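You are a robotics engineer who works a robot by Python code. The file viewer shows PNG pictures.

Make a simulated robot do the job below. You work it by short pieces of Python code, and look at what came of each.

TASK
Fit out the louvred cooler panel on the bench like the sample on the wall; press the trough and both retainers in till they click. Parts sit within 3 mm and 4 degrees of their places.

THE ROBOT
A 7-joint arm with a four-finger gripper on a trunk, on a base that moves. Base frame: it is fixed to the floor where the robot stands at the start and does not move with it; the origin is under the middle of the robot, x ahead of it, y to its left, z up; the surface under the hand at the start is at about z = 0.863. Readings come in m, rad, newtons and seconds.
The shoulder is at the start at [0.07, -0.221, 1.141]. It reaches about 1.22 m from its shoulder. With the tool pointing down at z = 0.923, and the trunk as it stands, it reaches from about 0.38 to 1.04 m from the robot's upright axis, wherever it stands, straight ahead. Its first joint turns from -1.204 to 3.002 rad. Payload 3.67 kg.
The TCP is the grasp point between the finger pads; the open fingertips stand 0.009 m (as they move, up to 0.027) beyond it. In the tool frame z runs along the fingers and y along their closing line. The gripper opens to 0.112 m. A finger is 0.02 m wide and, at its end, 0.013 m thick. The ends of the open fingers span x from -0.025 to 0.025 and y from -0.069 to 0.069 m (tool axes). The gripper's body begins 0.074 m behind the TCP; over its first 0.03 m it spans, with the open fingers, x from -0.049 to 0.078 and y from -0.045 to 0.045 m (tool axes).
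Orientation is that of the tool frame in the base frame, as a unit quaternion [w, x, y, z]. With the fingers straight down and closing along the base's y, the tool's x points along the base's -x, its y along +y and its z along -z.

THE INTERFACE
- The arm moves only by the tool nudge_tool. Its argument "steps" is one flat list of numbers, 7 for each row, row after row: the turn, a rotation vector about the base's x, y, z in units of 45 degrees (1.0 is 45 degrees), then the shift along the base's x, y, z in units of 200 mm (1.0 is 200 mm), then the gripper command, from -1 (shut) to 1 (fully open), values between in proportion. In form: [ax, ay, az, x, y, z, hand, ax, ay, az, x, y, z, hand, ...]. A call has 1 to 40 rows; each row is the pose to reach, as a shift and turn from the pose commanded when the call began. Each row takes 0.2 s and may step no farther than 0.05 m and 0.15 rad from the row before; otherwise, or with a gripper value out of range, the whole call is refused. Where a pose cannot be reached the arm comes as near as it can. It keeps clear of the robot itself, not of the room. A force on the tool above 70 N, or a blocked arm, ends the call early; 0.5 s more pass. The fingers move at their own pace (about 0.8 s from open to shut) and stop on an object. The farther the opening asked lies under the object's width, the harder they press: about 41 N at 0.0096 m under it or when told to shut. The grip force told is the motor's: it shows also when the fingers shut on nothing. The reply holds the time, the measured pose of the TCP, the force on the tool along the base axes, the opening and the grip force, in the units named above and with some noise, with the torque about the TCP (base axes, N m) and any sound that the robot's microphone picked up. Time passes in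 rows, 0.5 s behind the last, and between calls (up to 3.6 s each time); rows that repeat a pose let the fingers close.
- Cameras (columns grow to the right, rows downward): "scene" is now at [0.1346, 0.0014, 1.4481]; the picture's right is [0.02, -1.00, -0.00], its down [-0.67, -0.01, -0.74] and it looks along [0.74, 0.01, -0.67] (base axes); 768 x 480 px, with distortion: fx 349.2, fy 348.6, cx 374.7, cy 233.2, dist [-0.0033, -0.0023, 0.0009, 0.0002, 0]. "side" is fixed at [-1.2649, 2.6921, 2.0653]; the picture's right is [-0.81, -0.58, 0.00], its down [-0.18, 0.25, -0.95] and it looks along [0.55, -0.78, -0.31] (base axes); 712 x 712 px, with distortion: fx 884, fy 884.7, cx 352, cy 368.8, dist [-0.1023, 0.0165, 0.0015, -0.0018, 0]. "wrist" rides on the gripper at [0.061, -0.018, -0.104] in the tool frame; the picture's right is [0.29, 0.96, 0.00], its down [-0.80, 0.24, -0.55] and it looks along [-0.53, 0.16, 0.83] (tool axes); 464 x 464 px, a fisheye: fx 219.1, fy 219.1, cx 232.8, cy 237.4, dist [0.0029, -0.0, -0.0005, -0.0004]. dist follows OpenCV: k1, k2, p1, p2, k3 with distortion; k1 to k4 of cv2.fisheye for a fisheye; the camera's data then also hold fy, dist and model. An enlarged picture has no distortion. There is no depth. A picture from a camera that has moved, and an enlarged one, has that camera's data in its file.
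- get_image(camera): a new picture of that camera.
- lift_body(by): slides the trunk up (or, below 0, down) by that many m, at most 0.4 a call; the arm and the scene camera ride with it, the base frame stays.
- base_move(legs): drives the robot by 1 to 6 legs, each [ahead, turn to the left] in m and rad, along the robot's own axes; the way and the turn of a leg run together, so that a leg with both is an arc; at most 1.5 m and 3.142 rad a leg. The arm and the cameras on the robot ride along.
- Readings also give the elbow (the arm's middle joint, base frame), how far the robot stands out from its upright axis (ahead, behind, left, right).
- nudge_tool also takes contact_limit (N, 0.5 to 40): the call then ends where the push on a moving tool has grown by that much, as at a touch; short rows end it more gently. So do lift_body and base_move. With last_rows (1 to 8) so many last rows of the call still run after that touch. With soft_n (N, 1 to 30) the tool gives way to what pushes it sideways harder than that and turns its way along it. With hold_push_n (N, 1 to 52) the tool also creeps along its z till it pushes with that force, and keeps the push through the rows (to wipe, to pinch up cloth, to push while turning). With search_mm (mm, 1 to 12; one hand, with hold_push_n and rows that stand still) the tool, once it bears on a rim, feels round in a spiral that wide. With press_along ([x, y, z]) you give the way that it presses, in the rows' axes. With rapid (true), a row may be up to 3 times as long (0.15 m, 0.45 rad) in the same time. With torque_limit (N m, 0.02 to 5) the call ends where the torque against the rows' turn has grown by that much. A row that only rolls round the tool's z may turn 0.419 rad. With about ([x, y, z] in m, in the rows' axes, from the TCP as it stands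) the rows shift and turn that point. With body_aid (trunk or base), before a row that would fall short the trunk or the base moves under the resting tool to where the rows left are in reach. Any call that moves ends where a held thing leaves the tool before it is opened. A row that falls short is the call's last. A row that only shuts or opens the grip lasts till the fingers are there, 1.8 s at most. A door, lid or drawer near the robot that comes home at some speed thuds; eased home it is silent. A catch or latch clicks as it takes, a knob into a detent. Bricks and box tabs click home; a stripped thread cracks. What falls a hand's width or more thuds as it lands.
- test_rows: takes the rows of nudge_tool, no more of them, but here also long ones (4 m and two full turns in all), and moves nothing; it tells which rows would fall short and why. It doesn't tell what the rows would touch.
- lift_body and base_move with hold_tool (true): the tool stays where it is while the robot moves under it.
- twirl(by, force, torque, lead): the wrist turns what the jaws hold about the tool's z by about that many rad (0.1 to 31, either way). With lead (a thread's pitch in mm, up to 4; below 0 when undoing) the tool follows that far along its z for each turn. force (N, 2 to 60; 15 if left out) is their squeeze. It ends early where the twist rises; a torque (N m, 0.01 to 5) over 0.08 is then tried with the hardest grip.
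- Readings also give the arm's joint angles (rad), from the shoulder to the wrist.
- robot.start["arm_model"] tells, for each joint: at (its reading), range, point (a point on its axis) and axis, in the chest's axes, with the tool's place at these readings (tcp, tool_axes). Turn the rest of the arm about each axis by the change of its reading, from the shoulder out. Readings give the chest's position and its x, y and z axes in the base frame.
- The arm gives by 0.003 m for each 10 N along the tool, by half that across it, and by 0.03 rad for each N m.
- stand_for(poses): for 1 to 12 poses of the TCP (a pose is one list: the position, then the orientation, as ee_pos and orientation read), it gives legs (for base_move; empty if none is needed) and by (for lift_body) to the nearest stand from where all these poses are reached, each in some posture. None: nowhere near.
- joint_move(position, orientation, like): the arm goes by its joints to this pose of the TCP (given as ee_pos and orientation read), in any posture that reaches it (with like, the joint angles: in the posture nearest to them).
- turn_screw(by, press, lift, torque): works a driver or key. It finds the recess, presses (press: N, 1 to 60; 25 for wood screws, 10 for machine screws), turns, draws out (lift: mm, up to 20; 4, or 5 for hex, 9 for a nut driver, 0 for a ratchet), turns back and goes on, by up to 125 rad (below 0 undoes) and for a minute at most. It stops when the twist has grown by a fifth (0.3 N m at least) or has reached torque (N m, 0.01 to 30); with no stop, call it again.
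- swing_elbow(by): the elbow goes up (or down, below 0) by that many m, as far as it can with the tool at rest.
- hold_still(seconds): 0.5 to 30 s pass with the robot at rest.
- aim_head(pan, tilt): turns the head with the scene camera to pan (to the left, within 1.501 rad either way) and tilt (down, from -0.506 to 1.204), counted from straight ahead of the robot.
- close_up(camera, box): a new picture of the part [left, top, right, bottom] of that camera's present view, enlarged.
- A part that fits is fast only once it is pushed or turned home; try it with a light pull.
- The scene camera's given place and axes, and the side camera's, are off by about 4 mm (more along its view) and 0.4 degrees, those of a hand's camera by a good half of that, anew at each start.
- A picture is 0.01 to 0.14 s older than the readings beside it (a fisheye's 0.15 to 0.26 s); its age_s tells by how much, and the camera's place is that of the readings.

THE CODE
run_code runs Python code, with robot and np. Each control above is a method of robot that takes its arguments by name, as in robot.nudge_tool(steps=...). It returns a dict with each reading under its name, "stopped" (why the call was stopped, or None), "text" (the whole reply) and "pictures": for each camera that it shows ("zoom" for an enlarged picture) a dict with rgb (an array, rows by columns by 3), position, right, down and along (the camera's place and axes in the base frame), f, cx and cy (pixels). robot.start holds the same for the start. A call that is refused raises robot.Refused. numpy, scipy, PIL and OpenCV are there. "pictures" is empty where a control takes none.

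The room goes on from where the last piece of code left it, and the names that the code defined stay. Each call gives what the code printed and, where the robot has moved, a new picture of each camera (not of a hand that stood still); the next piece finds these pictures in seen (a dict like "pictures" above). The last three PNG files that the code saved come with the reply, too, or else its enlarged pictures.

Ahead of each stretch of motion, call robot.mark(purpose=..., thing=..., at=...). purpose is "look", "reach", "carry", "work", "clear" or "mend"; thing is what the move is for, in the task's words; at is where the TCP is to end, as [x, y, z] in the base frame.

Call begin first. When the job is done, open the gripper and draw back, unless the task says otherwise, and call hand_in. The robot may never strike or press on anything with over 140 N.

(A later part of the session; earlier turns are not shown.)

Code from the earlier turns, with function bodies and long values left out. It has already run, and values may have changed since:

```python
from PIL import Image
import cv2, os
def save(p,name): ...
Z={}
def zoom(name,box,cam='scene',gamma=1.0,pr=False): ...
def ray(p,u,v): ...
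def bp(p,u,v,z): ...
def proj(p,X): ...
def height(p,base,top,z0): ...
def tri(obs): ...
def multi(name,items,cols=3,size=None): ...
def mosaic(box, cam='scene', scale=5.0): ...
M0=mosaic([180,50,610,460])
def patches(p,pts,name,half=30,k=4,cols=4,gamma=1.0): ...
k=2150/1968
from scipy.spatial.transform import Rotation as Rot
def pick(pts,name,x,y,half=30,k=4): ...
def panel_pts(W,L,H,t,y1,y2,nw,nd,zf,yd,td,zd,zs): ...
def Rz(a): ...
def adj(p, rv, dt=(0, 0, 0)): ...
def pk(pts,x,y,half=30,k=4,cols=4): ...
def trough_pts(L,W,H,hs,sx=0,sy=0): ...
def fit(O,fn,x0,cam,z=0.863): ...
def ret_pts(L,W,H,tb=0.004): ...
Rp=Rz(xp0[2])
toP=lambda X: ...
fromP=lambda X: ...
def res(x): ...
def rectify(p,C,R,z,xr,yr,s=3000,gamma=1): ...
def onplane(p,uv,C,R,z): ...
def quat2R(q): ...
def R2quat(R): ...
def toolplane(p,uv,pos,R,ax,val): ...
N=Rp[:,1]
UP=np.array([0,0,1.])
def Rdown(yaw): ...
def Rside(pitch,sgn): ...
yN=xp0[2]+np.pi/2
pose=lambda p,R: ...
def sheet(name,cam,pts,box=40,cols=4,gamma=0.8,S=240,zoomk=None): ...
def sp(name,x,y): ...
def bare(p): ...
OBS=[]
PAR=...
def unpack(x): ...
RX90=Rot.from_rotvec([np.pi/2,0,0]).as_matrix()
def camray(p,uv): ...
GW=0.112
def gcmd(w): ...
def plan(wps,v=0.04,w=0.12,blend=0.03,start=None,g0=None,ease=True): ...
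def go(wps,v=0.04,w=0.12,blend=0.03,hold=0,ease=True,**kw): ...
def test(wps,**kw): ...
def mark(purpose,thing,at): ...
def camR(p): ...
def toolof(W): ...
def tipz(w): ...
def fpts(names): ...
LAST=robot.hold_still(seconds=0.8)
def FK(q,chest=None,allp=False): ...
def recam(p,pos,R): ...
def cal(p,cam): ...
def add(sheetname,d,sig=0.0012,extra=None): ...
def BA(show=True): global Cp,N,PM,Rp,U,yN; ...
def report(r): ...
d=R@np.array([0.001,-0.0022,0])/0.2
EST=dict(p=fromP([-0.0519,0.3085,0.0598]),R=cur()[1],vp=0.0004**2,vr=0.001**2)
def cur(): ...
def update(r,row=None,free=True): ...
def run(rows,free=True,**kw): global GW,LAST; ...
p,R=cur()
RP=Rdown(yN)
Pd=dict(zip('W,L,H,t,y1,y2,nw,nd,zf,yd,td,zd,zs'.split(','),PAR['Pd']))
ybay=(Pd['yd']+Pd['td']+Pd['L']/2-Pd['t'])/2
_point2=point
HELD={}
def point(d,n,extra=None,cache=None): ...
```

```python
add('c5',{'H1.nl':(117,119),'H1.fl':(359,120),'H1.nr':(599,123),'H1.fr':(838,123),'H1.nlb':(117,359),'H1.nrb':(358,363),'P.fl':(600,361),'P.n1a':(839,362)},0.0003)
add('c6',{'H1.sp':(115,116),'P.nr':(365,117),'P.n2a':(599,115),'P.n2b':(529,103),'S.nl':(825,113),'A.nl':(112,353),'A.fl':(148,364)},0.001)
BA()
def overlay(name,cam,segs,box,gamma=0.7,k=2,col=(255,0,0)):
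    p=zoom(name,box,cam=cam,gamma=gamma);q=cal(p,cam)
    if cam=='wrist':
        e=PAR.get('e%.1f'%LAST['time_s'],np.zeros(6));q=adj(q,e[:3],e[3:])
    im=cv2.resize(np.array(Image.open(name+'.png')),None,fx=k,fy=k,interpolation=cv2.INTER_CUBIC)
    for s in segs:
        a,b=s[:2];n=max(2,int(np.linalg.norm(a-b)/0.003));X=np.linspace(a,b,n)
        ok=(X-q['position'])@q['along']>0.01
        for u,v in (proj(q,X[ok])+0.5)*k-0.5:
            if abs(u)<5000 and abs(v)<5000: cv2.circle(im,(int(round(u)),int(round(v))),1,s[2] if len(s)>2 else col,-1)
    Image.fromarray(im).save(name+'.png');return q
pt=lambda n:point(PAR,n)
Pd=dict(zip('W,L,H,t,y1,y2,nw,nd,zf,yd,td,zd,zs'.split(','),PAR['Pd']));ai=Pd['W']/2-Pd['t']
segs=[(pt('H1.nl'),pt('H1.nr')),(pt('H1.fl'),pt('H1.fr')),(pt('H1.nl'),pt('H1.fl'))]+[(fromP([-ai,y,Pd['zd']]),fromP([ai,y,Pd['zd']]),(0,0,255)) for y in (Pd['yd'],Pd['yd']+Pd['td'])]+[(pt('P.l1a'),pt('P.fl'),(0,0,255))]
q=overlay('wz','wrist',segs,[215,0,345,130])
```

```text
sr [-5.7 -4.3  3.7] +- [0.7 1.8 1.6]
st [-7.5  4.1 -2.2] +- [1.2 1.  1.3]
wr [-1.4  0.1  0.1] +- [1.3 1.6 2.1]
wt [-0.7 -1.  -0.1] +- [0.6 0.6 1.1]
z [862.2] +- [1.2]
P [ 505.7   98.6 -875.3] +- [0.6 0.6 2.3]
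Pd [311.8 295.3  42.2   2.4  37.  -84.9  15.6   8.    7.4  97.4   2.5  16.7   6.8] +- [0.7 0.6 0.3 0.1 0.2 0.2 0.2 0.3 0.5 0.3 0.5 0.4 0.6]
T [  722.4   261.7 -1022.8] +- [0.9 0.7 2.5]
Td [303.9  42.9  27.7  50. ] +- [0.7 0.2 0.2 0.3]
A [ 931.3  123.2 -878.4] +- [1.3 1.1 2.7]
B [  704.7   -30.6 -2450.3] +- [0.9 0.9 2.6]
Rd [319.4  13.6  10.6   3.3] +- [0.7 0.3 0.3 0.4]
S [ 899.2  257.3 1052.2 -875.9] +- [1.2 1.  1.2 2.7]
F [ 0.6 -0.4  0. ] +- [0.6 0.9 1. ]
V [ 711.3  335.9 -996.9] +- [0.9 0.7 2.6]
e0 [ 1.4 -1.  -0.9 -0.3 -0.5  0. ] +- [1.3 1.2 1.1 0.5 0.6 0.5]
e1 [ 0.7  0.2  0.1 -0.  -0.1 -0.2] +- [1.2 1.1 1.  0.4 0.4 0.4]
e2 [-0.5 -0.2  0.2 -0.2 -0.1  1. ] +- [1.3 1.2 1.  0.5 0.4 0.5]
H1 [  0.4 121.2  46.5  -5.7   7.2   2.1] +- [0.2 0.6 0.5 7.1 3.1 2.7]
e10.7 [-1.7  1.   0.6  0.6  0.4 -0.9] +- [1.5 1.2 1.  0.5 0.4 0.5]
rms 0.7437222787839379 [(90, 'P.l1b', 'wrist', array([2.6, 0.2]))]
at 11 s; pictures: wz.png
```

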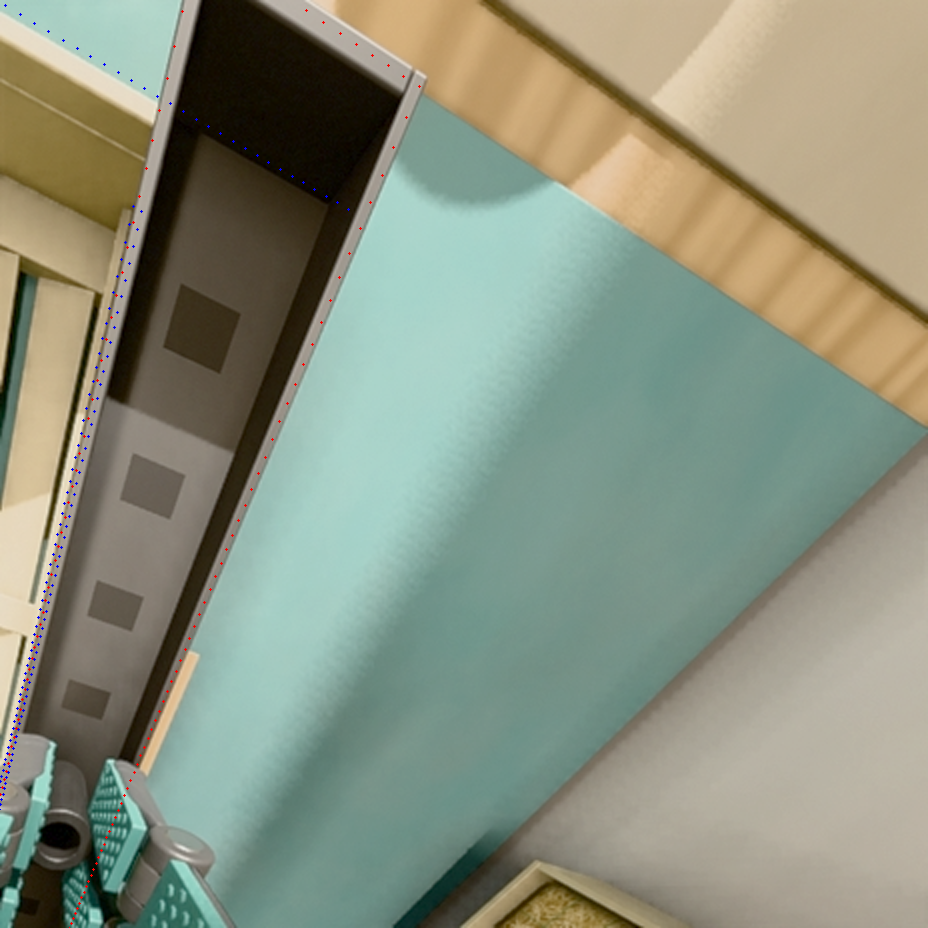

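```python
_pp=panel_pts
def panel_pts(W,L,H,t,y1,y2,nw,nd,zf,yd,td,zd,zs):
    d=_pp(W,L,H,t,y1,y2,nw,nd,zf,yd,td,zd,zs);d['divl']=(-W/2+t,yd,zd);d['divlb']=(-W/2+t,yd,zs);return d
def addz(zname,cam,d,sig,k=2):
    for n,(x,y) in d.items():
        p=bare(Z[zname])
        if cam=='wrist':
            p=recam(p,*cur());p['pose']='e%.1f'%LAST['time_s'];PAR.setdefault(p['pose'],np.zeros(6))
        OBS.append((n,cam,p,((x+0.5)/k-0.5,(y+0.5)/k-0.5),sig,None))
addz('wz','wrist',{'H1.fl':(427,77),'P.divl':(122,209),'P.divlb':(116,232)},0.0012)
BA(False);print(PAR['H1']*1000,PAR['e10.7']*1000,PAR['Pd']*1000)
Pd=dict(zip('W,L,H,t,y1,y2,nw,nd,zf,yd,td,zd,zs'.split(','),PAR['Pd']));ai=Pd['W']/2-Pd['t']
print('bay',ai,Pd['yd']+Pd['td'],Pd['L']/2-Pd['t'],[toP(pt('H1.'+n)) for n in ('nlb','flb','nrb','frb')])
segs=[(pt('H1.nl'),pt('H1.nr')),(pt('H1.fl'),pt('H1.fr')),(pt('H1.nl'),pt('H1.fl'))]+[(fromP([-ai,y,Pd['zd']]),fromP([ai,y,Pd['zd']]),(0,0,255)) for y in (Pd['yd'],)]+[(pt('P.l1a'),pt('P.fl'),(0,0,255))]
q=overlay('wz','wrist',segs,[215,0,345,130])
```

```text
[  0.4179 121.6298  46.204  -10.9327   7.1219   1.3388] [-1.7793 -0.1198  1.2129  1.2774  0.4056 -0.7803] [311.8226 295.3776  42.2694   2.4938  37.0233 -84.9421  15.6089   7.9751   7.5532  96.6625   3.2624  16.6945   7.3237]
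bay 0.15341754633738272 0.09992487848403 0.14519504093192295 [array([-0.1516,  0.0998,  0.0475]), array([-0.1517,  0.143 ,  0.0471]), array([0.1525, 0.1002, 0.0454]), array([0.1525, 0.1434, 0.0449])]
at 11 s; pictures: wz.png
```

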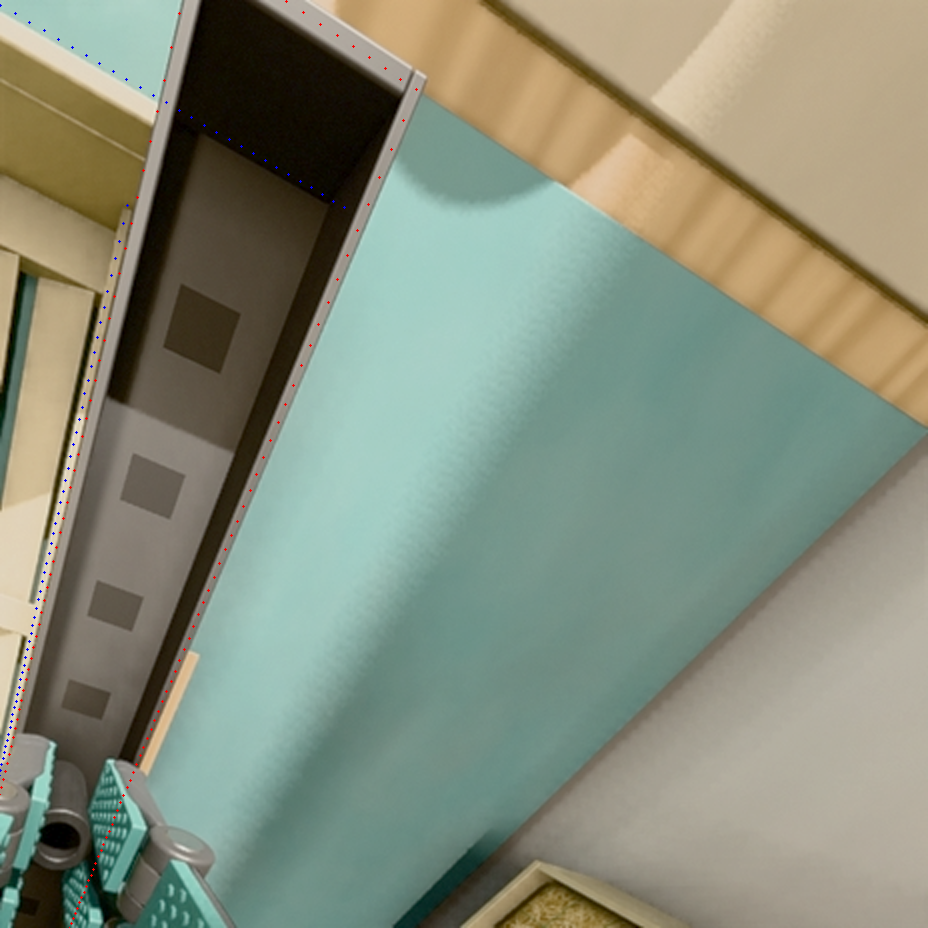

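```python
def rel(d,rv=(0,0,0),n=4,w=None,hold=0,**kw):
    """shift d (mm) and turn rv (rad) in the panel's axes"""
    w=GW if w is None else w
    a=np.r_[Rp@np.array(rv)/(np.pi/4),Rp@np.array(d)/200.]
    rows=[[*(a*(i+1)/n),gcmd(w)] for i in range(n)];rows+=[rows[-1]]*hold
    return run(np.array(rows),**kw)
def relrows(L):
    return np.array([[*(Rp@np.array(rv,float)/(np.pi/4)),*(Rp@np.array(d,float)/200.),gcmd(w)] for d,rv,w in L])
rv=(0,-0.005,-0.002)
rows=relrows([((-0.5,0.2,-1),rv,0)]+[((-0.5,0.2,-z),rv,0) for z in np.linspace(4,40,11)])
r=run(rows,contact_limit=5);print(r['text'])
zoom('wz',[215,0,345,130],cam='wrist',gamma=0.7); zoom('sz',[205,215,375,330],gamma=0.7)
```

```text
t 13.9 stop: stopped in row 12: the force on the tool changed by as much as was asked; the commanded pose now lies on the row's line, as far along as the tool got | est [  0.3 122.6  68.1] read [  0.3 122.6  68. ] cam [  0.3 122.6  68.3] x [-1.      0.0047 -0.0017] z [ 0.0017 -0.0004 -1.    ] 
   F [ 2.1  2.5 -2.8] M [ 0.01  0.06 -0.01] w 0.0179 40.9 q [1.929, 0.171, 1.223, 1.847, 1.852, 1.218, -0.698] {'heard': 'snap', 'stopped in row 12': "the force on the tool changed by as much as was asked; the commanded pose now lies on the row's line, as far along as the tool got"}
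time_s: 13.9
ee_pos: [0.5999, 0.1768, 0.9301]
orientation: [0.001, 0.425, 0.905, -0.001]
force: [3.3, 0.0, -2.8]
torque: [0.05, 0.03, -0.01]
gripper_width: 0.0179
grasp_force: 40.9
joint angles: [1.929, 0.171, 1.223, 1.847, 1.852, 1.218, -0.698]
elbow: [0.5618, -0.2752, 1.3097]
joints allow a turn about the tool's z of: [4.189, -2.269]
trunk travel left (down, up): [-0.588, 0.252]
robot x, y, heading: [0.0007, -0.0008, -0.002]
stands out: [0.667, 0.28, 0.3, 0.354]
chest position: [0.0004, 0.0001, 1.1394]
chest axes: [[1.0, 0.0, -0.0006], [0.0, 1.0, 0.0001], [0.0006, -0.0001, 1.0]]
head pan, tilt: [0.017, 0.735]
heard: snap
stopped in row 12: the force on the tool changed by as much as was asked; the commanded pose now lies on the row's line, as far along as the tool got
at 14 s; pictures: scene, wrist, side, wz.png, sz.png
```

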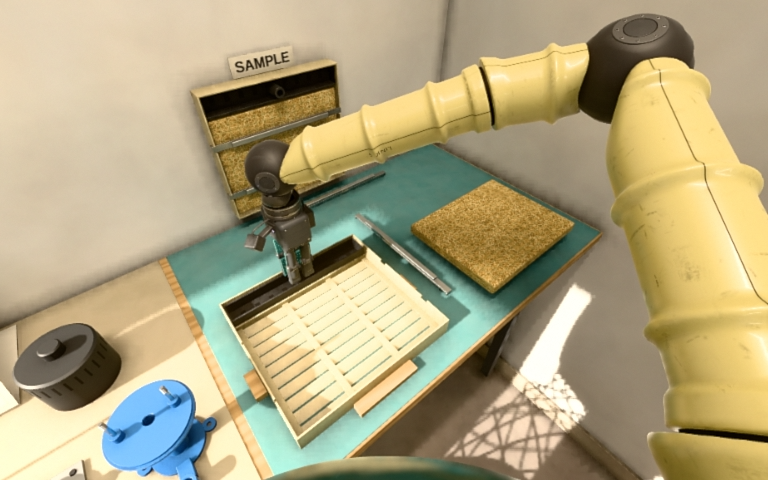

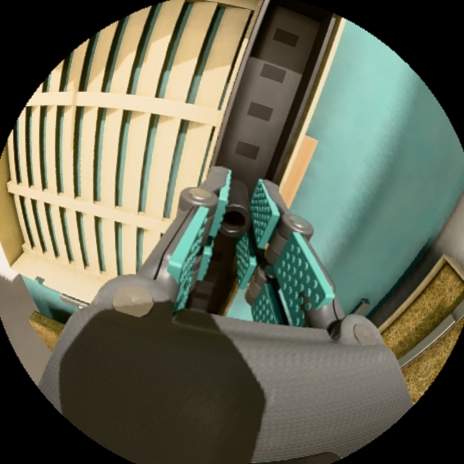

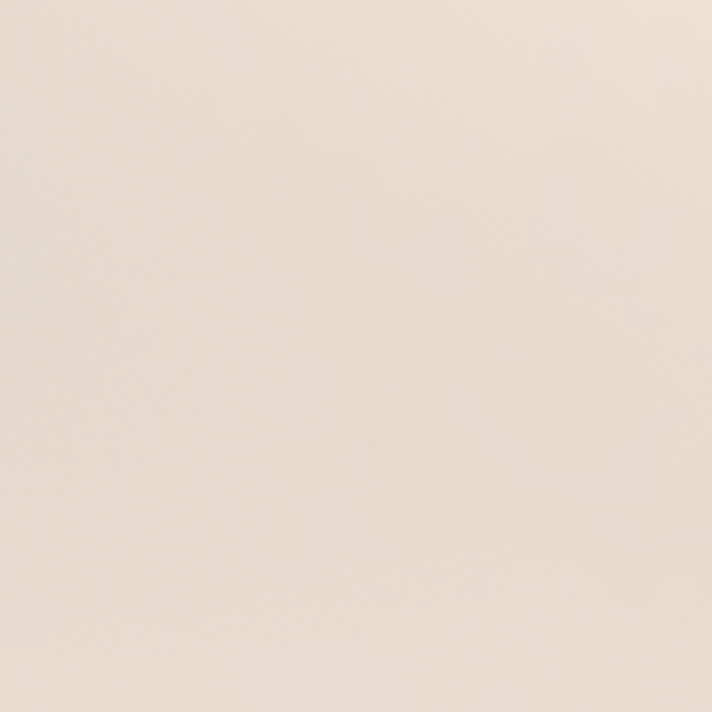

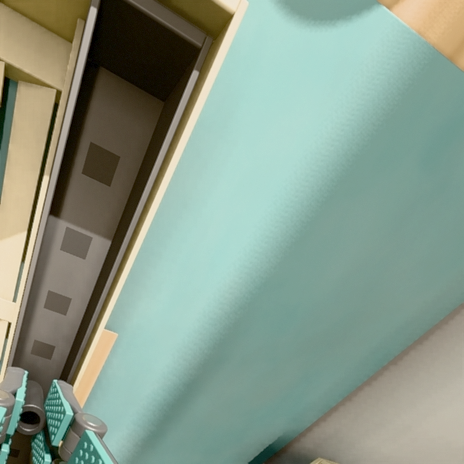

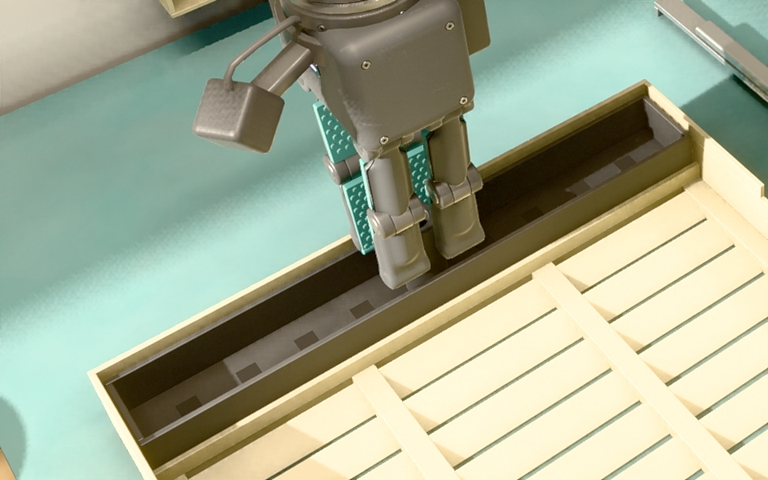

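```python
mark('work','trough',cur()[0])
r=rel((0.2,0.3,-6.5),n=3)
r=rel((0,0,7.3),n=3)
sheet('c7','scene',{n:fromP(np.array(trough_pts(*PAR['Td'])[n])+[0,ybay,0.0075]) for n in ['nl','fl','nr','fr']}|{n:pt(n) for n in ['P.fl','P.fr','P.nl','P.nr']},box=10,gamma=0.7)
```

```text
t 14.6 stop: None | est [  0.3 122.6  68.1] read [  0.3 122.6  68. ] cam [  0.3 122.6  68.2] x [-1.      0.0046 -0.0022] z [ 0.0022 -0.0013 -1.    ] 
   F [ 0.7 -0.3 12. ] M [-0.07  0.1  -0.03] w 0.0179 40.9 q [1.929, 0.169, 1.223, 1.843, 1.852, 1.218, -0.7] {}
t 15.4 stop: None | est [  0.3 122.6  68.1] read [  0.3 122.6  68. ] cam [  0.3 122.6  68.2] x [-1.      0.0046 -0.0018] z [ 0.0018 -0.0003 -1.    ] 
   F [ 1.   2.4 -5.2] M [0.07 0.06 0.01] w 0.0179 40.6 q [1.93, 0.171, 1.223, 1.847, 1.852, 1.218, -0.698] {}
at 15 s; pictures: scene, wrist, side, c7.png
```

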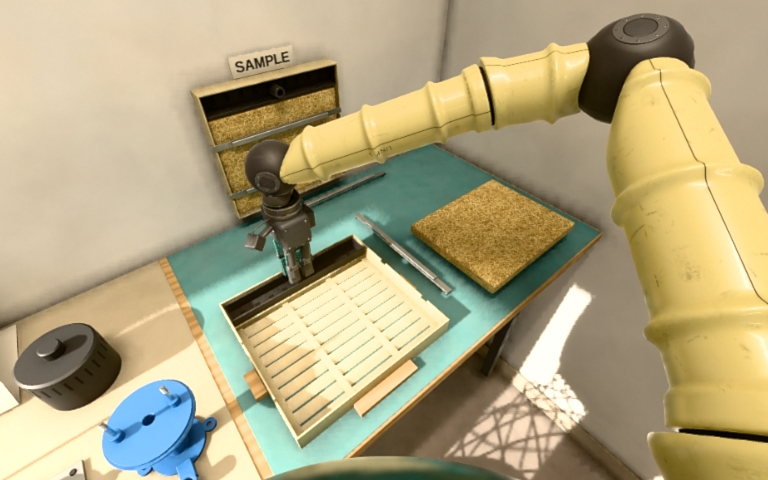

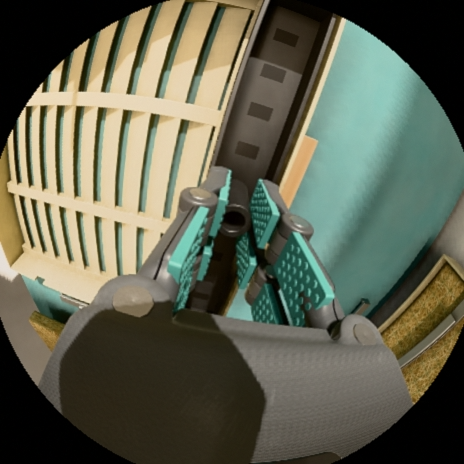

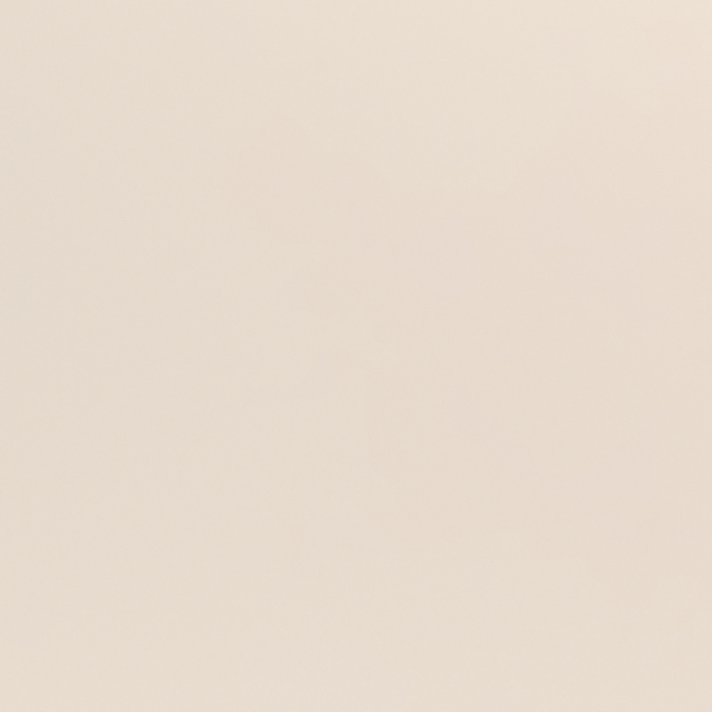

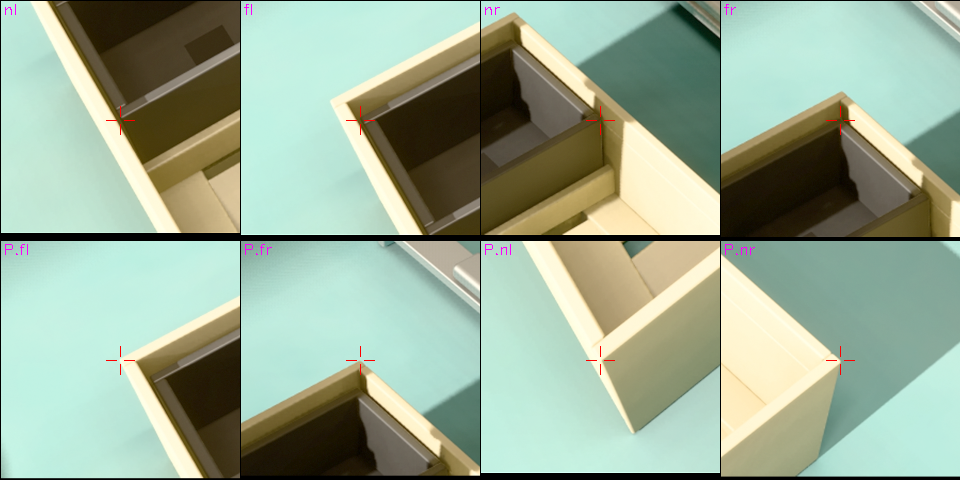

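```python
def testw(wps):
    p,R=cur()
    rows=[[*(Rot.from_matrix(b@R.T).as_rotvec()/(np.pi/4)),*((a-p)/0.2),0] for a,b in wps]
    print(robot.test_rows(steps=[float(a) for a in np.ravel(rows)])['text'])
d2r=np.pi/180
W_=[(fromP([0,0.12,0.13]),Rside(90*d2r,1)),(fromP([0.3,-0.15,0.15]),Rside(40*d2r,1)),(fromP([0.42,-0.22,0.05]),Rside(0,1)),(fromP([0.42,-0.16,0.043]),Rside(0,1)),(fromP([0.42,-0.16,0.09]),Rside(0,1)),(fromP([0.2,-0.15,0.09]),Rside(2*d2r,1)),(fromP([0.1,-0.145,0.1]),Rside(4*d2r,1)),(fromP([0,-0.14,0.11]),Rside(10*d2r,1)),(fromP([0,-0.138,0.07]),Rside(12*d2r,1)),(fromP([0,-0.125,0.08]),Rside(40*d2r,1)),(fromP([0,-0.15,0.105]),Rside(45*d2r,1)),(fromP([0.227,0.07,0.1]),Rdown(yN-np.pi/2))]
testw(W_)
```

```text
would fall short: row 6, 7, 8, 9, 10, 11, 12 (row 6: joint 4 at its end (1 is at the shoulder); short by 0.06 m and 0.0 rad; another posture of the arm reaches the last pose; with body_aid the robot looks for a place from which the rows are in reach)
at 15 s; pictures: scene, wrist, side
```

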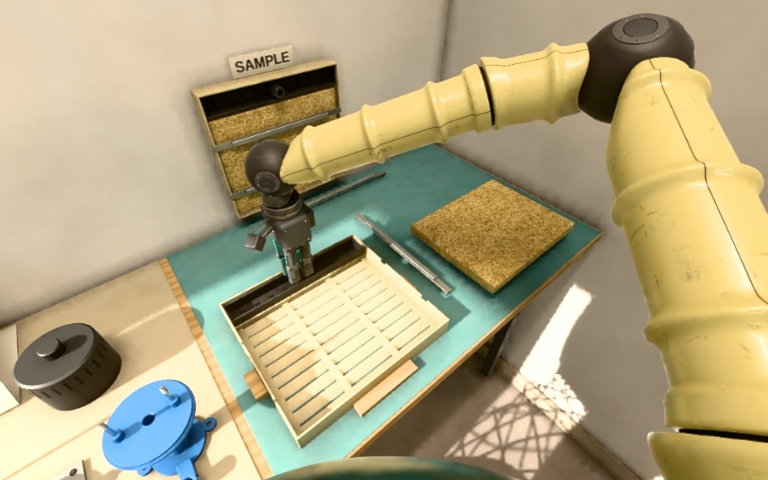

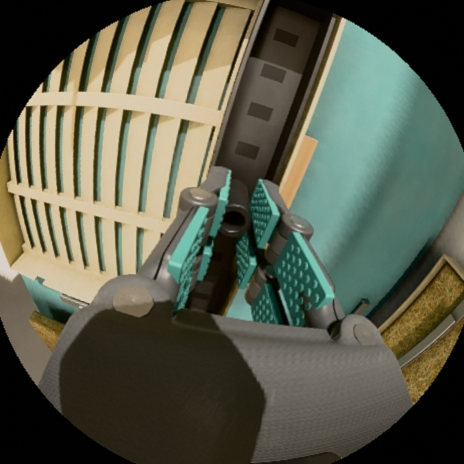

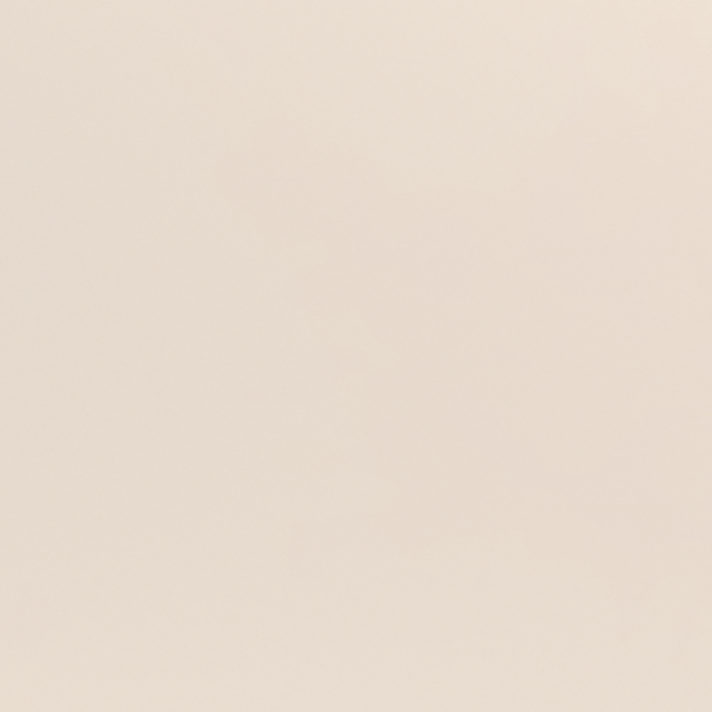

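```python
q=np.array(LAST['joint angles']);q[3]=2.513;P_=FK(q,allp=True);print('min dist',np.linalg.norm(P_[5]-P_[1]),toP(P_[1]))
q[3]=0.035;P_=FK(q,allp=True);print('max dist',np.linalg.norm(P_[5]-P_[1]))
for lift,back in [(0.2,0),(0.24,0),(0.2,0.1),(0.24,0.06)]:
    print(lift,back,[round(float(np.linalg.norm(a-b[:,2]*0.2215-P_[1]-[-back,0,lift])),3) for a,b in W_])
    testw([(a+[back,0,-lift],b) for a,b in W_[1:]])
```

```text
min dist 0.38059148511769875 [-0.0328 -0.5396  0.2784]
max dist 1.0011845499322687
0.2 0 [0.672, 0.44, 0.631, 0.648, 0.617, 0.477, 0.424, 0.378, 0.408, 0.356, 0.32, 0.681]
would fall short: row 7, 9, 10, 11 (row 7: joint 4 at its end (1 is at the shoulder); short by 0.012 m and 0.017 rad; another posture of the arm reaches the last pose; with body_aid the robot looks for a place from which the rows are in reach)
0.24 0 [0.681, 0.459, 0.659, 0.675, 0.643, 0.509, 0.458, 0.413, 0.444, 0.386, 0.348, 0.691]
would fall short: row 10, 11 (row 10: joint 4 at its end (1 is at the shoulder); short by 0.034 m and 0.087 rad; another posture of the arm reaches the last pose; with body_aid the robot looks for a place from which the rows are in reach)
0.2 0.1 [0.753, 0.529, 0.694, 0.716, 0.688, 0.541, 0.483, 0.43, 0.457, 0.422, 0.39, 0.775]
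would fall short: row 9, 10, 11 (row 9: joint 5 at its end (1 is at the shoulder); short by 0.003 m and 0.122 rad; another posture of the arm reaches the last pose; with body_aid the robot looks for a place from which the rows are in reach)
0.24 0.06 [0.729, 0.51, 0.694, 0.713, 0.683, 0.545, 0.49, 0.44, 0.469, 0.421, 0.386, 0.747]
every row is in reach
at 15 s; pictures: scene, wrist, side
```

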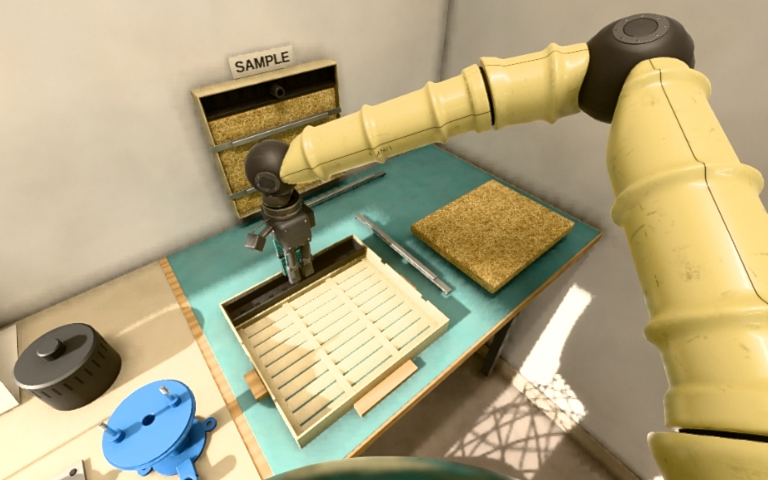

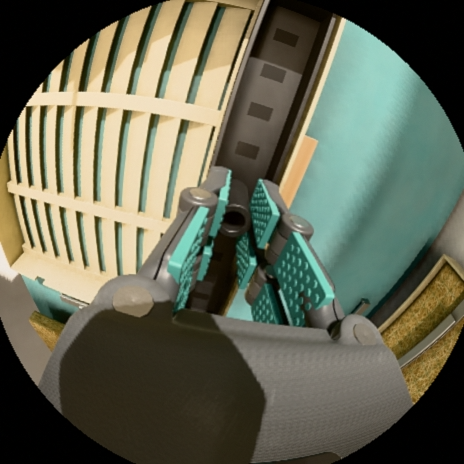

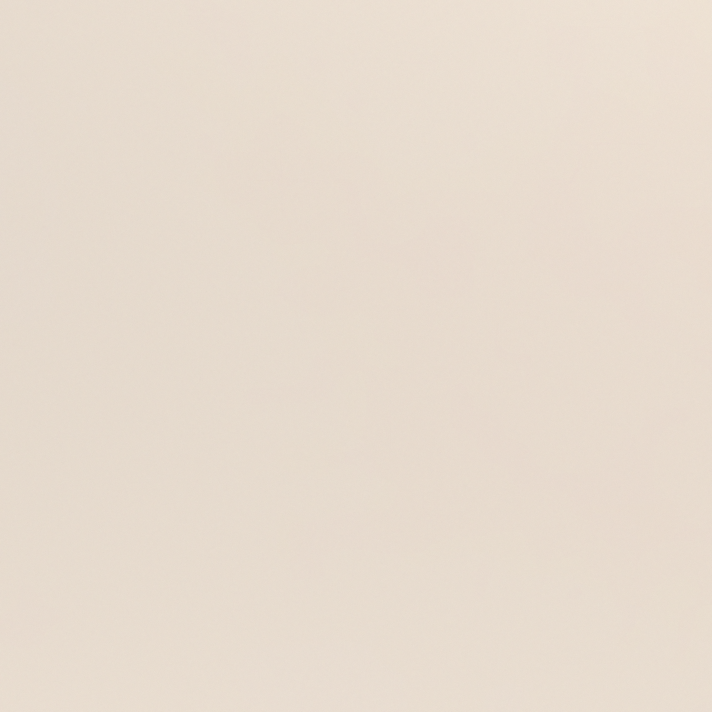

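```python
for uv in [(235,145),(270,185),(300,220),(437,20),(430,130),(250,140),(340,100),(402,10)]:
    o,d=ray(Z['w_c'],*uv);t=-np.dot(o[:2],d[:2])/np.dot(d[:2],d[:2]);X=o+t*d;print(uv,np.hypot(*X[:2]).round(3),X[2].round(3))
print('bench edge',[toP(bp(cal(M0,'scene'),u*k,v*k,PAR['z'][0])) for u,v in [(785,1870),(1900,868)]],'axis',toP([0,0,0]))
W_[9]=(fromP([0,-0.13,0.08]),Rside(24*d2r,1));W_[10]=(fromP([0,-0.162,0.092]),Rside(24*d2r,1))
W2_=W_[:11]+[(fromP([0.08,-0.11,0.105]),Rside(30*d2r,1))]+W_[11:]
testw([(a+[0,0,-0.245],b) for a,b in W2_[1:]])
```

```text
(235, 145) 0.182 0.778
(270, 185) 0.201 0.695
(300, 220) 0.228 0.593
(437, 20) 0.227 0.749
(430, 130) 0.241 0.544
(250, 140) 0.162 0.732
(340, 100) 0.029 0.512
(402, 10) 0.175 0.702
bench edge [array([-0.1047, -0.2031,  0.    ]), array([ 0.6244, -0.2002,  0.    ])] axis [-0.2484 -0.4512 -0.8621]
every row is in reach
at 15 s; pictures: scene, wrist, side
```

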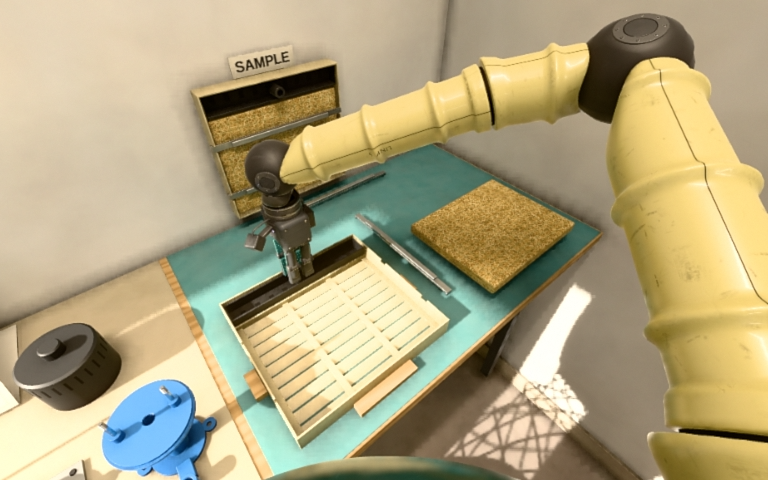

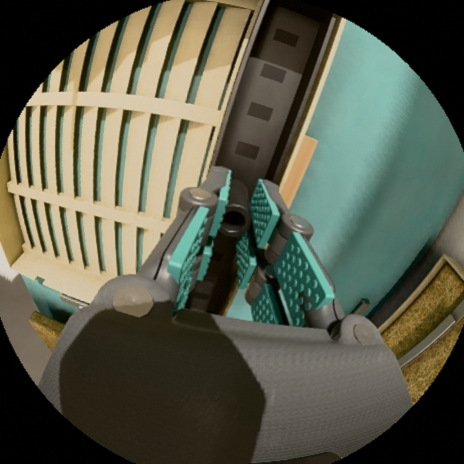

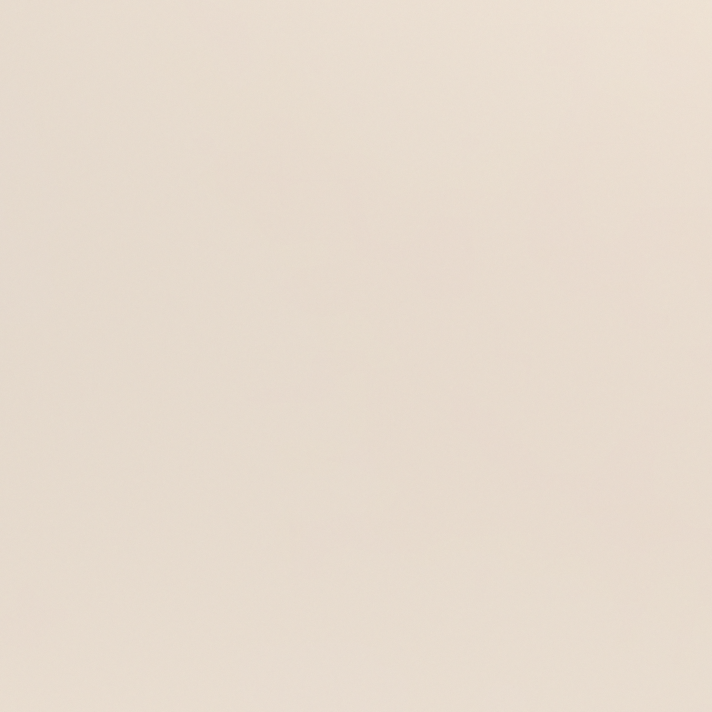

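```python
mark('clear','trough',cur()[0]+UP*0.25)
r=run(relrows([((0,0,-1.3),(0,0,0),0.029),((0,0,6),(0,0,0),0.029),((0,0,16),(0,0,0),0.038)]),free=False)
LAST=robot.lift_body(by=0.245);update(LAST,None,False);print(LAST['text'])
```

```text
t 16.5 stop: None | est [ -0.4 122.1  86.5] read [ -0.6 122.1  86.3] cam [  0.4 122.2  87. ] x [-1.      0.0045 -0.0019] z [ 0.0019 -0.0008 -1.    ] 
   F [-0.1  0.2  0.6] M [-0.01 -0.02  0.02] w 0.0384 0.0 q [1.946, 0.176, 1.239, 1.845, 1.873, 1.236, -0.709] {}
t 20.1 stop: None | est [  1.  122.8 331. ] read [  0.8 122.7 330.9] cam [  1.5 122.9 331.3] x [-1.      0.0042 -0.0011] z [ 0.0011 -0.0024 -1.    ] 
   F [-0.   0.3 -0.9] M [-0.01  0.01 -0.02] w 0.0384 0.1 q [1.946, 0.176, 1.239, 1.843, 1.874, 1.236, -0.709] {}
time_s: 20.1
ee_pos: [0.6003, 0.1765, 1.193]
orientation: [0.001, 0.425, 0.905, -0.002]
force: [0.2, 0.2, -0.9]
torque: [0.0, 0.01, -0.02]
gripper_width: 0.0384
grasp_force: 0.1
joint angles: [1.946, 0.176, 1.239, 1.843, 1.874, 1.236, -0.709]
elbow: [0.5547, -0.2772, 1.5627]
trunk travel left (down, up): [-0.833, 0.007]
robot x, y, heading: [0.0007, -0.0008, -0.002]
stands out: [0.666, 0.28, 0.3, 0.356]
chest position: [0.0015, -0.0002, 1.3844]
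chest axes: [[1.0, 0.0, -0.0004], [0.0, 1.0, 0.0003], [0.0004, -0.0003, 1.0]]
head pan, tilt: [0.017, 0.735]
at 20 s; pictures: scene, wrist, side
```

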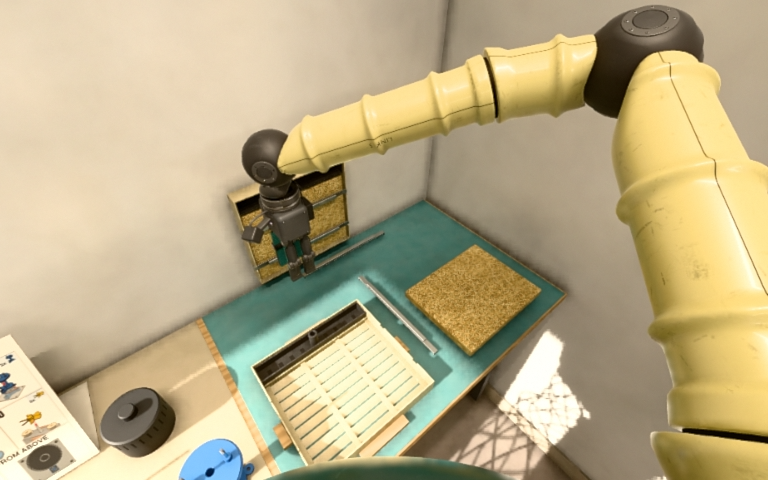

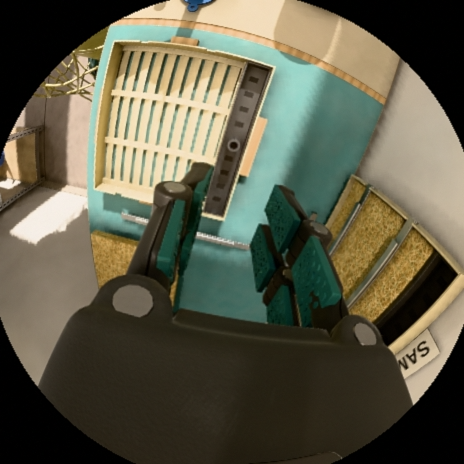

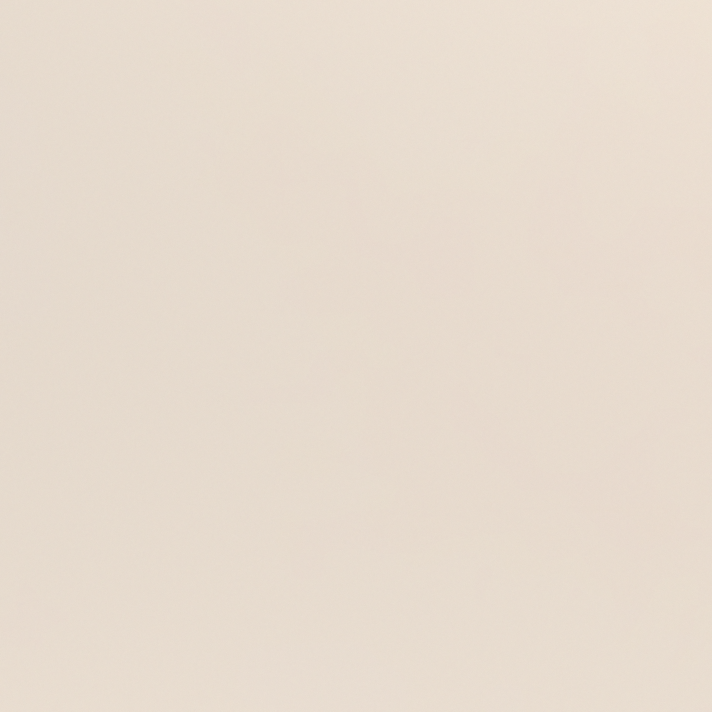

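```python
sheet('c8','scene',{n:pt(n) for n in ['P.fl','P.fr','P.nr','P.n1a','P.n2a','P.l1a','P.l2a','A.nr','B.nl','B.nr','S.nl','S.nr']},box=10,gamma=1.1)
sheet('c9','wrist',{n:pt(n) for n in ['P.fl','P.fr','P.nr','P.nl','B.nl','B.nr','S.nl','S.fl']},box=16,gamma=1.0)
M1=mosaic([395,235,555,365])
```

```text
at 20 s; pictures: c8.png, c9.png
```

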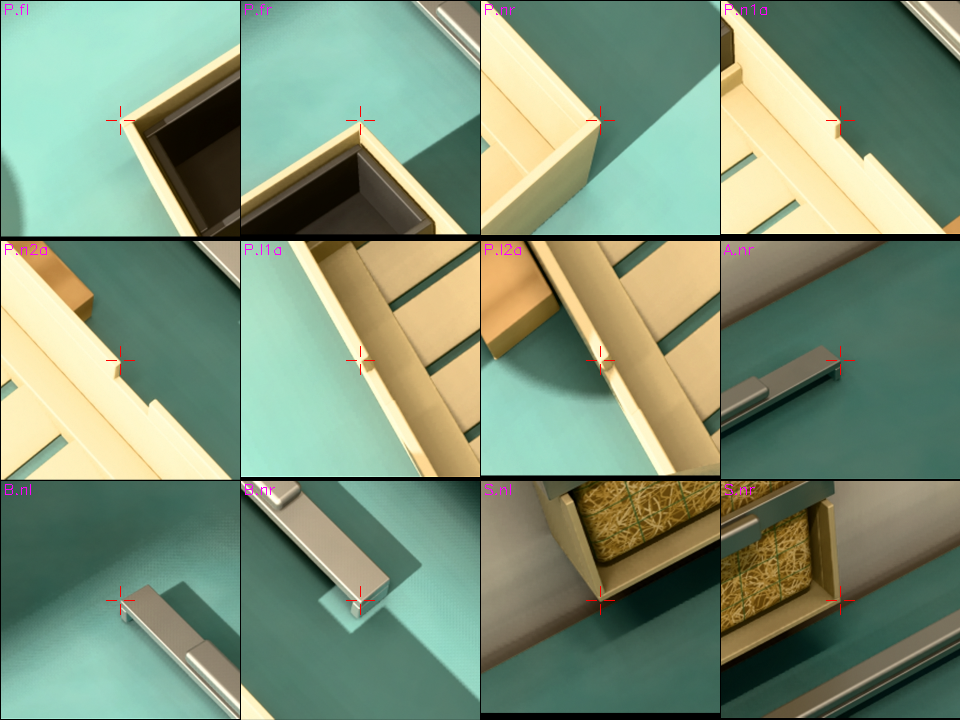

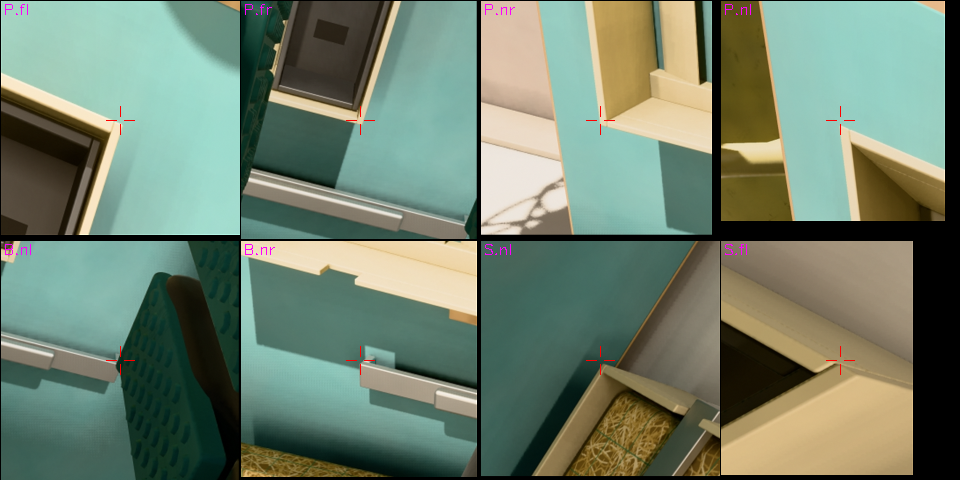

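```python
add('c8',{'P.fl':(121,121),'P.fr':(360,121),'P.nr':(602,121),'P.n1a':(840,121),'P.n1b':(869,153),'P.n2a':(122,362),'P.n2b':(156,399),'P.l1a':(361,363),'P.l2a':(601,365),'A.nr':(841,361),'B.nl':(120,602),'B.fl':(147,584),'B.nr':(361,602),'B.fr':(389,579),'S.nl':(600,601),'S.nr':(840,601)},0.0003)
add('c9',{'P.fl':(122,126),'P.fr':(359,125),'P.nr':(601,124),'P.nl':(842,125),'B.nr':(361,365),'B.fr':(362,387),'S.nl':(604,365)},0.001)
BA()
Pd=dict(zip('W,L,H,t,y1,y2,nw,nd,zf,yd,td,zd,zs'.split(','),PAR['Pd']));ai=Pd['W']/2-Pd['t']
gray=lambda im:cv2.cvtColor(im,cv2.COLOR_RGB2GRAY).astype(np.float32)
def hp(g,s1=1.2,s2=8): return cv2.GaussianBlur(g,(0,0),s1)-cv2.GaussianBlur(g,(0,0),s2)
SC=2000;XR=(-0.18,0.18);YR=(-0.15,0.15)
def match(tm,im,srch=24,hw=22,thr=0.45):
    out=[]
    for y in np.linspace(-0.1,0.1,9):
        for x in np.linspace(-0.132,0.132,11):
            u=int(round((x-XR[0])*SC));v=int(round((YR[1]-y)*SC))
            c=cv2.matchTemplate(im[v-hw-srch:v+hw+srch+1,u-hw-srch:u+hw+srch+1],tm[v-hw:v+hw+1,u-hw:u+hw+1],cv2.TM_CCOEFF_NORMED)
            j,i=np.unravel_index(c.argmax(),c.shape)
            if c[j,i]<thr or i in(0,2*srch) or j in(0,2*srch): continue
            di=(c[j,i-1]-c[j,i+1])/(2*(c[j,i-1]-2*c[j,i]+c[j,i+1]));dj=(c[j-1,i]-c[j+1,i])/(2*(c[j-1,i]-2*c[j,i]+c[j+1,i]))
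            x0=XR[0]+u/SC;y0=YR[1]-v/SC
            out.append((x0,y0,x0+(i+di-srch)/SC,y0-(j+dj-srch)/SC,c[j,i]))
    return np.array(out)
c0_=cal(M0,'scene');c1_=cal(M1,'scene')
Cpad=fromP([0.42,-0.0405,0.056]);Rpad=Rp.copy()
for it in range(2):
    a=hp(gray(rectify(c0_,Cpad,Rpad,0,XR,YR,SC)));b=hp(gray(rectify(c1_,Cpad,Rpad,0,XR,YR,SC)))
    m=match(a,b)
    X=np.array([tri([(c0_,*proj(c0_,Cpad+Rpad@[x0,y0,0])[0]),(c1_,*proj(c1_,Cpad+Rpad@[x1,y1,0])[0])])[0] for x0,y0,x1,y1,_ in m])
    zz=toP(X)[:,2];print(len(m),np.median(zz),zz.std(),np.median(m[:,4]));Cpad[2]=np.median(X[:,2])
ypad=(Pd['yd']-Pd['L']/2+Pd['t'])/2
Rs=Rz(PAR['S'][3])@RX90;Cs=PAR['S'][:3]
for zs_ in (0.031,0.033,0.035):
    s=hp(gray(rectify(c0_,Cs+Rs@[0,ypad,zs_],Rs,0,XR,YR,SC)));m=match(s,a,thr=0.55)
    A_,inl=cv2.estimateAffinePartial2D(m[:,:2]*1000,m[:,2:4]*1000,ransacReprojThreshold=0.7);print(zs_,inl.sum(),A_.ravel())
print(ypad)
im=rectify(c1_,Cpad,Rpad,0,(-0.17,0.17),(-0.14,0.14),gamma=0.6)
for x in (-0.1505,0.1505): cv2.line(im,(int((x+0.17)*3000),0),(int((x+0.17)*3000),2000),(255,0,0),1)
for y in (-0.118,0.118): cv2.line(im,(0,int((0.14-y)*3000)),(2000,int((0.14-y)*3000)),(255,0,0),1)
Image.fromarray(im).save('prect.png')
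```

```text
sr [-4.8 -5.2  3.9] +- [0.5 1.7 1.5]
st [-7.1  4.6 -1.8] +- [1.1 0.9 1. ]
wr [-0.6 -0.7  0.1] +- [1.1 1.5 2. ]
wt [-0.6 -1.  -0.2] +- [0.5 0.6 1.1]
z [862.8] +- [1.1]
P [ 505.6   98.7 -874.7] +- [0.6 0.5 2.3]
Pd [311.4 295.   42.1   2.5  37.  -84.9  15.5   7.9   7.6  96.6   3.2  16.7   7.3] +- [0.3 0.3 0.2 0.1 0.1 0.1 0.1 0.3 0.5 0.3 0.5 0.4 0.5]
T [  722.2   261.8 -1022.5] +- [0.7 0.7 2.5]
Td [303.8  43.1  27.7  49.9] +- [0.4 0.2 0.2 0.3]
A [ 931.1  123.4 -878.1] +- [0.9 1.  2.6]
B [  704.4   -30.1 -2450.3] +- [0.7 0.7 2.4]
Rd [319.2  13.5  10.6   3.3] +- [0.4 0.2 0.3 0.4]
S [ 898.9  257.5 1052.8 -876.1] +- [0.8 1.  1.1 2.5]
F [ 0.6 -0.3 -0. ] +- [0.6 0.9 1. ]
V [ 711.2  336.  -996.9] +- [0.8 0.7 2.6]
e0 [ 0.7 -0.4 -1.4 -0.3 -0.3 -0.1] +- [1.2 1.1 1.1 0.5 0.5 0.5]
e1 [ 0.4  1.1 -0.3 -0.2  0.2 -0.4] +- [1.1 1.1 0.9 0.4 0.4 0.4]
e2 [-0.8 -0.2  0.5 -0.2  0.1  0.7] +- [1.3 1.1 1.  0.5 0.4 0.4]
H1 [  0.5 121.5  46.  -10.4   7.3   1.7] +- [0.2 0.4 0.3 6.9 1.8 1.5]
e10.7 [-2.5  0.1  1.5  1.4  0.6 -1.2] +- [1.5 1.1 1.  0.5 0.4 0.4]
e20.1 [ 2.2 -0.6 -0.3 -0.2 -1.1  0.6] +- [1.5 1.1 1.  0.5 0.6 0.5]
rms 1.0222285448116655 [(88, 'P.nr', 'wrist', array([-1. , -2.6])), (90, 'P.l1b', 'wrist', array([2.6, 0.3])), (93, 'P.divn', 'wrist', array([-2.5, -2.4])), (135, 'H1.fl', 'wrist', array([-8.2,  0.5])), (136, 'P.divl', 'wrist', array([ 4.7, -1.6])), (137, 'P.divlb', 'wrist', array([6.3, 0. ])), (146, 'P.l2a', 'scene', array([-0.3, -2.4])), (155, 'P.fr', 'wrist', array([ 2.5, -0.6]))]
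99 0.05434121314691864 0.00014412716065251435 0.9885033965110779
99 0.05435762281552825 0.0001368299370358624 0.9799138903617859
0.031 78 [ 0.9977  0.0003 -0.5081 -0.0003  0.9977  2.4402]
0.033 77 [ 1.0004  0.0003  0.3358 -0.0003  1.0004  1.2894]
0.035 81 [ 1.0031  0.0003  1.1678 -0.0003  1.0031  0.1176]
-0.0242168243148184
at 20 s; pictures: prect.png
```

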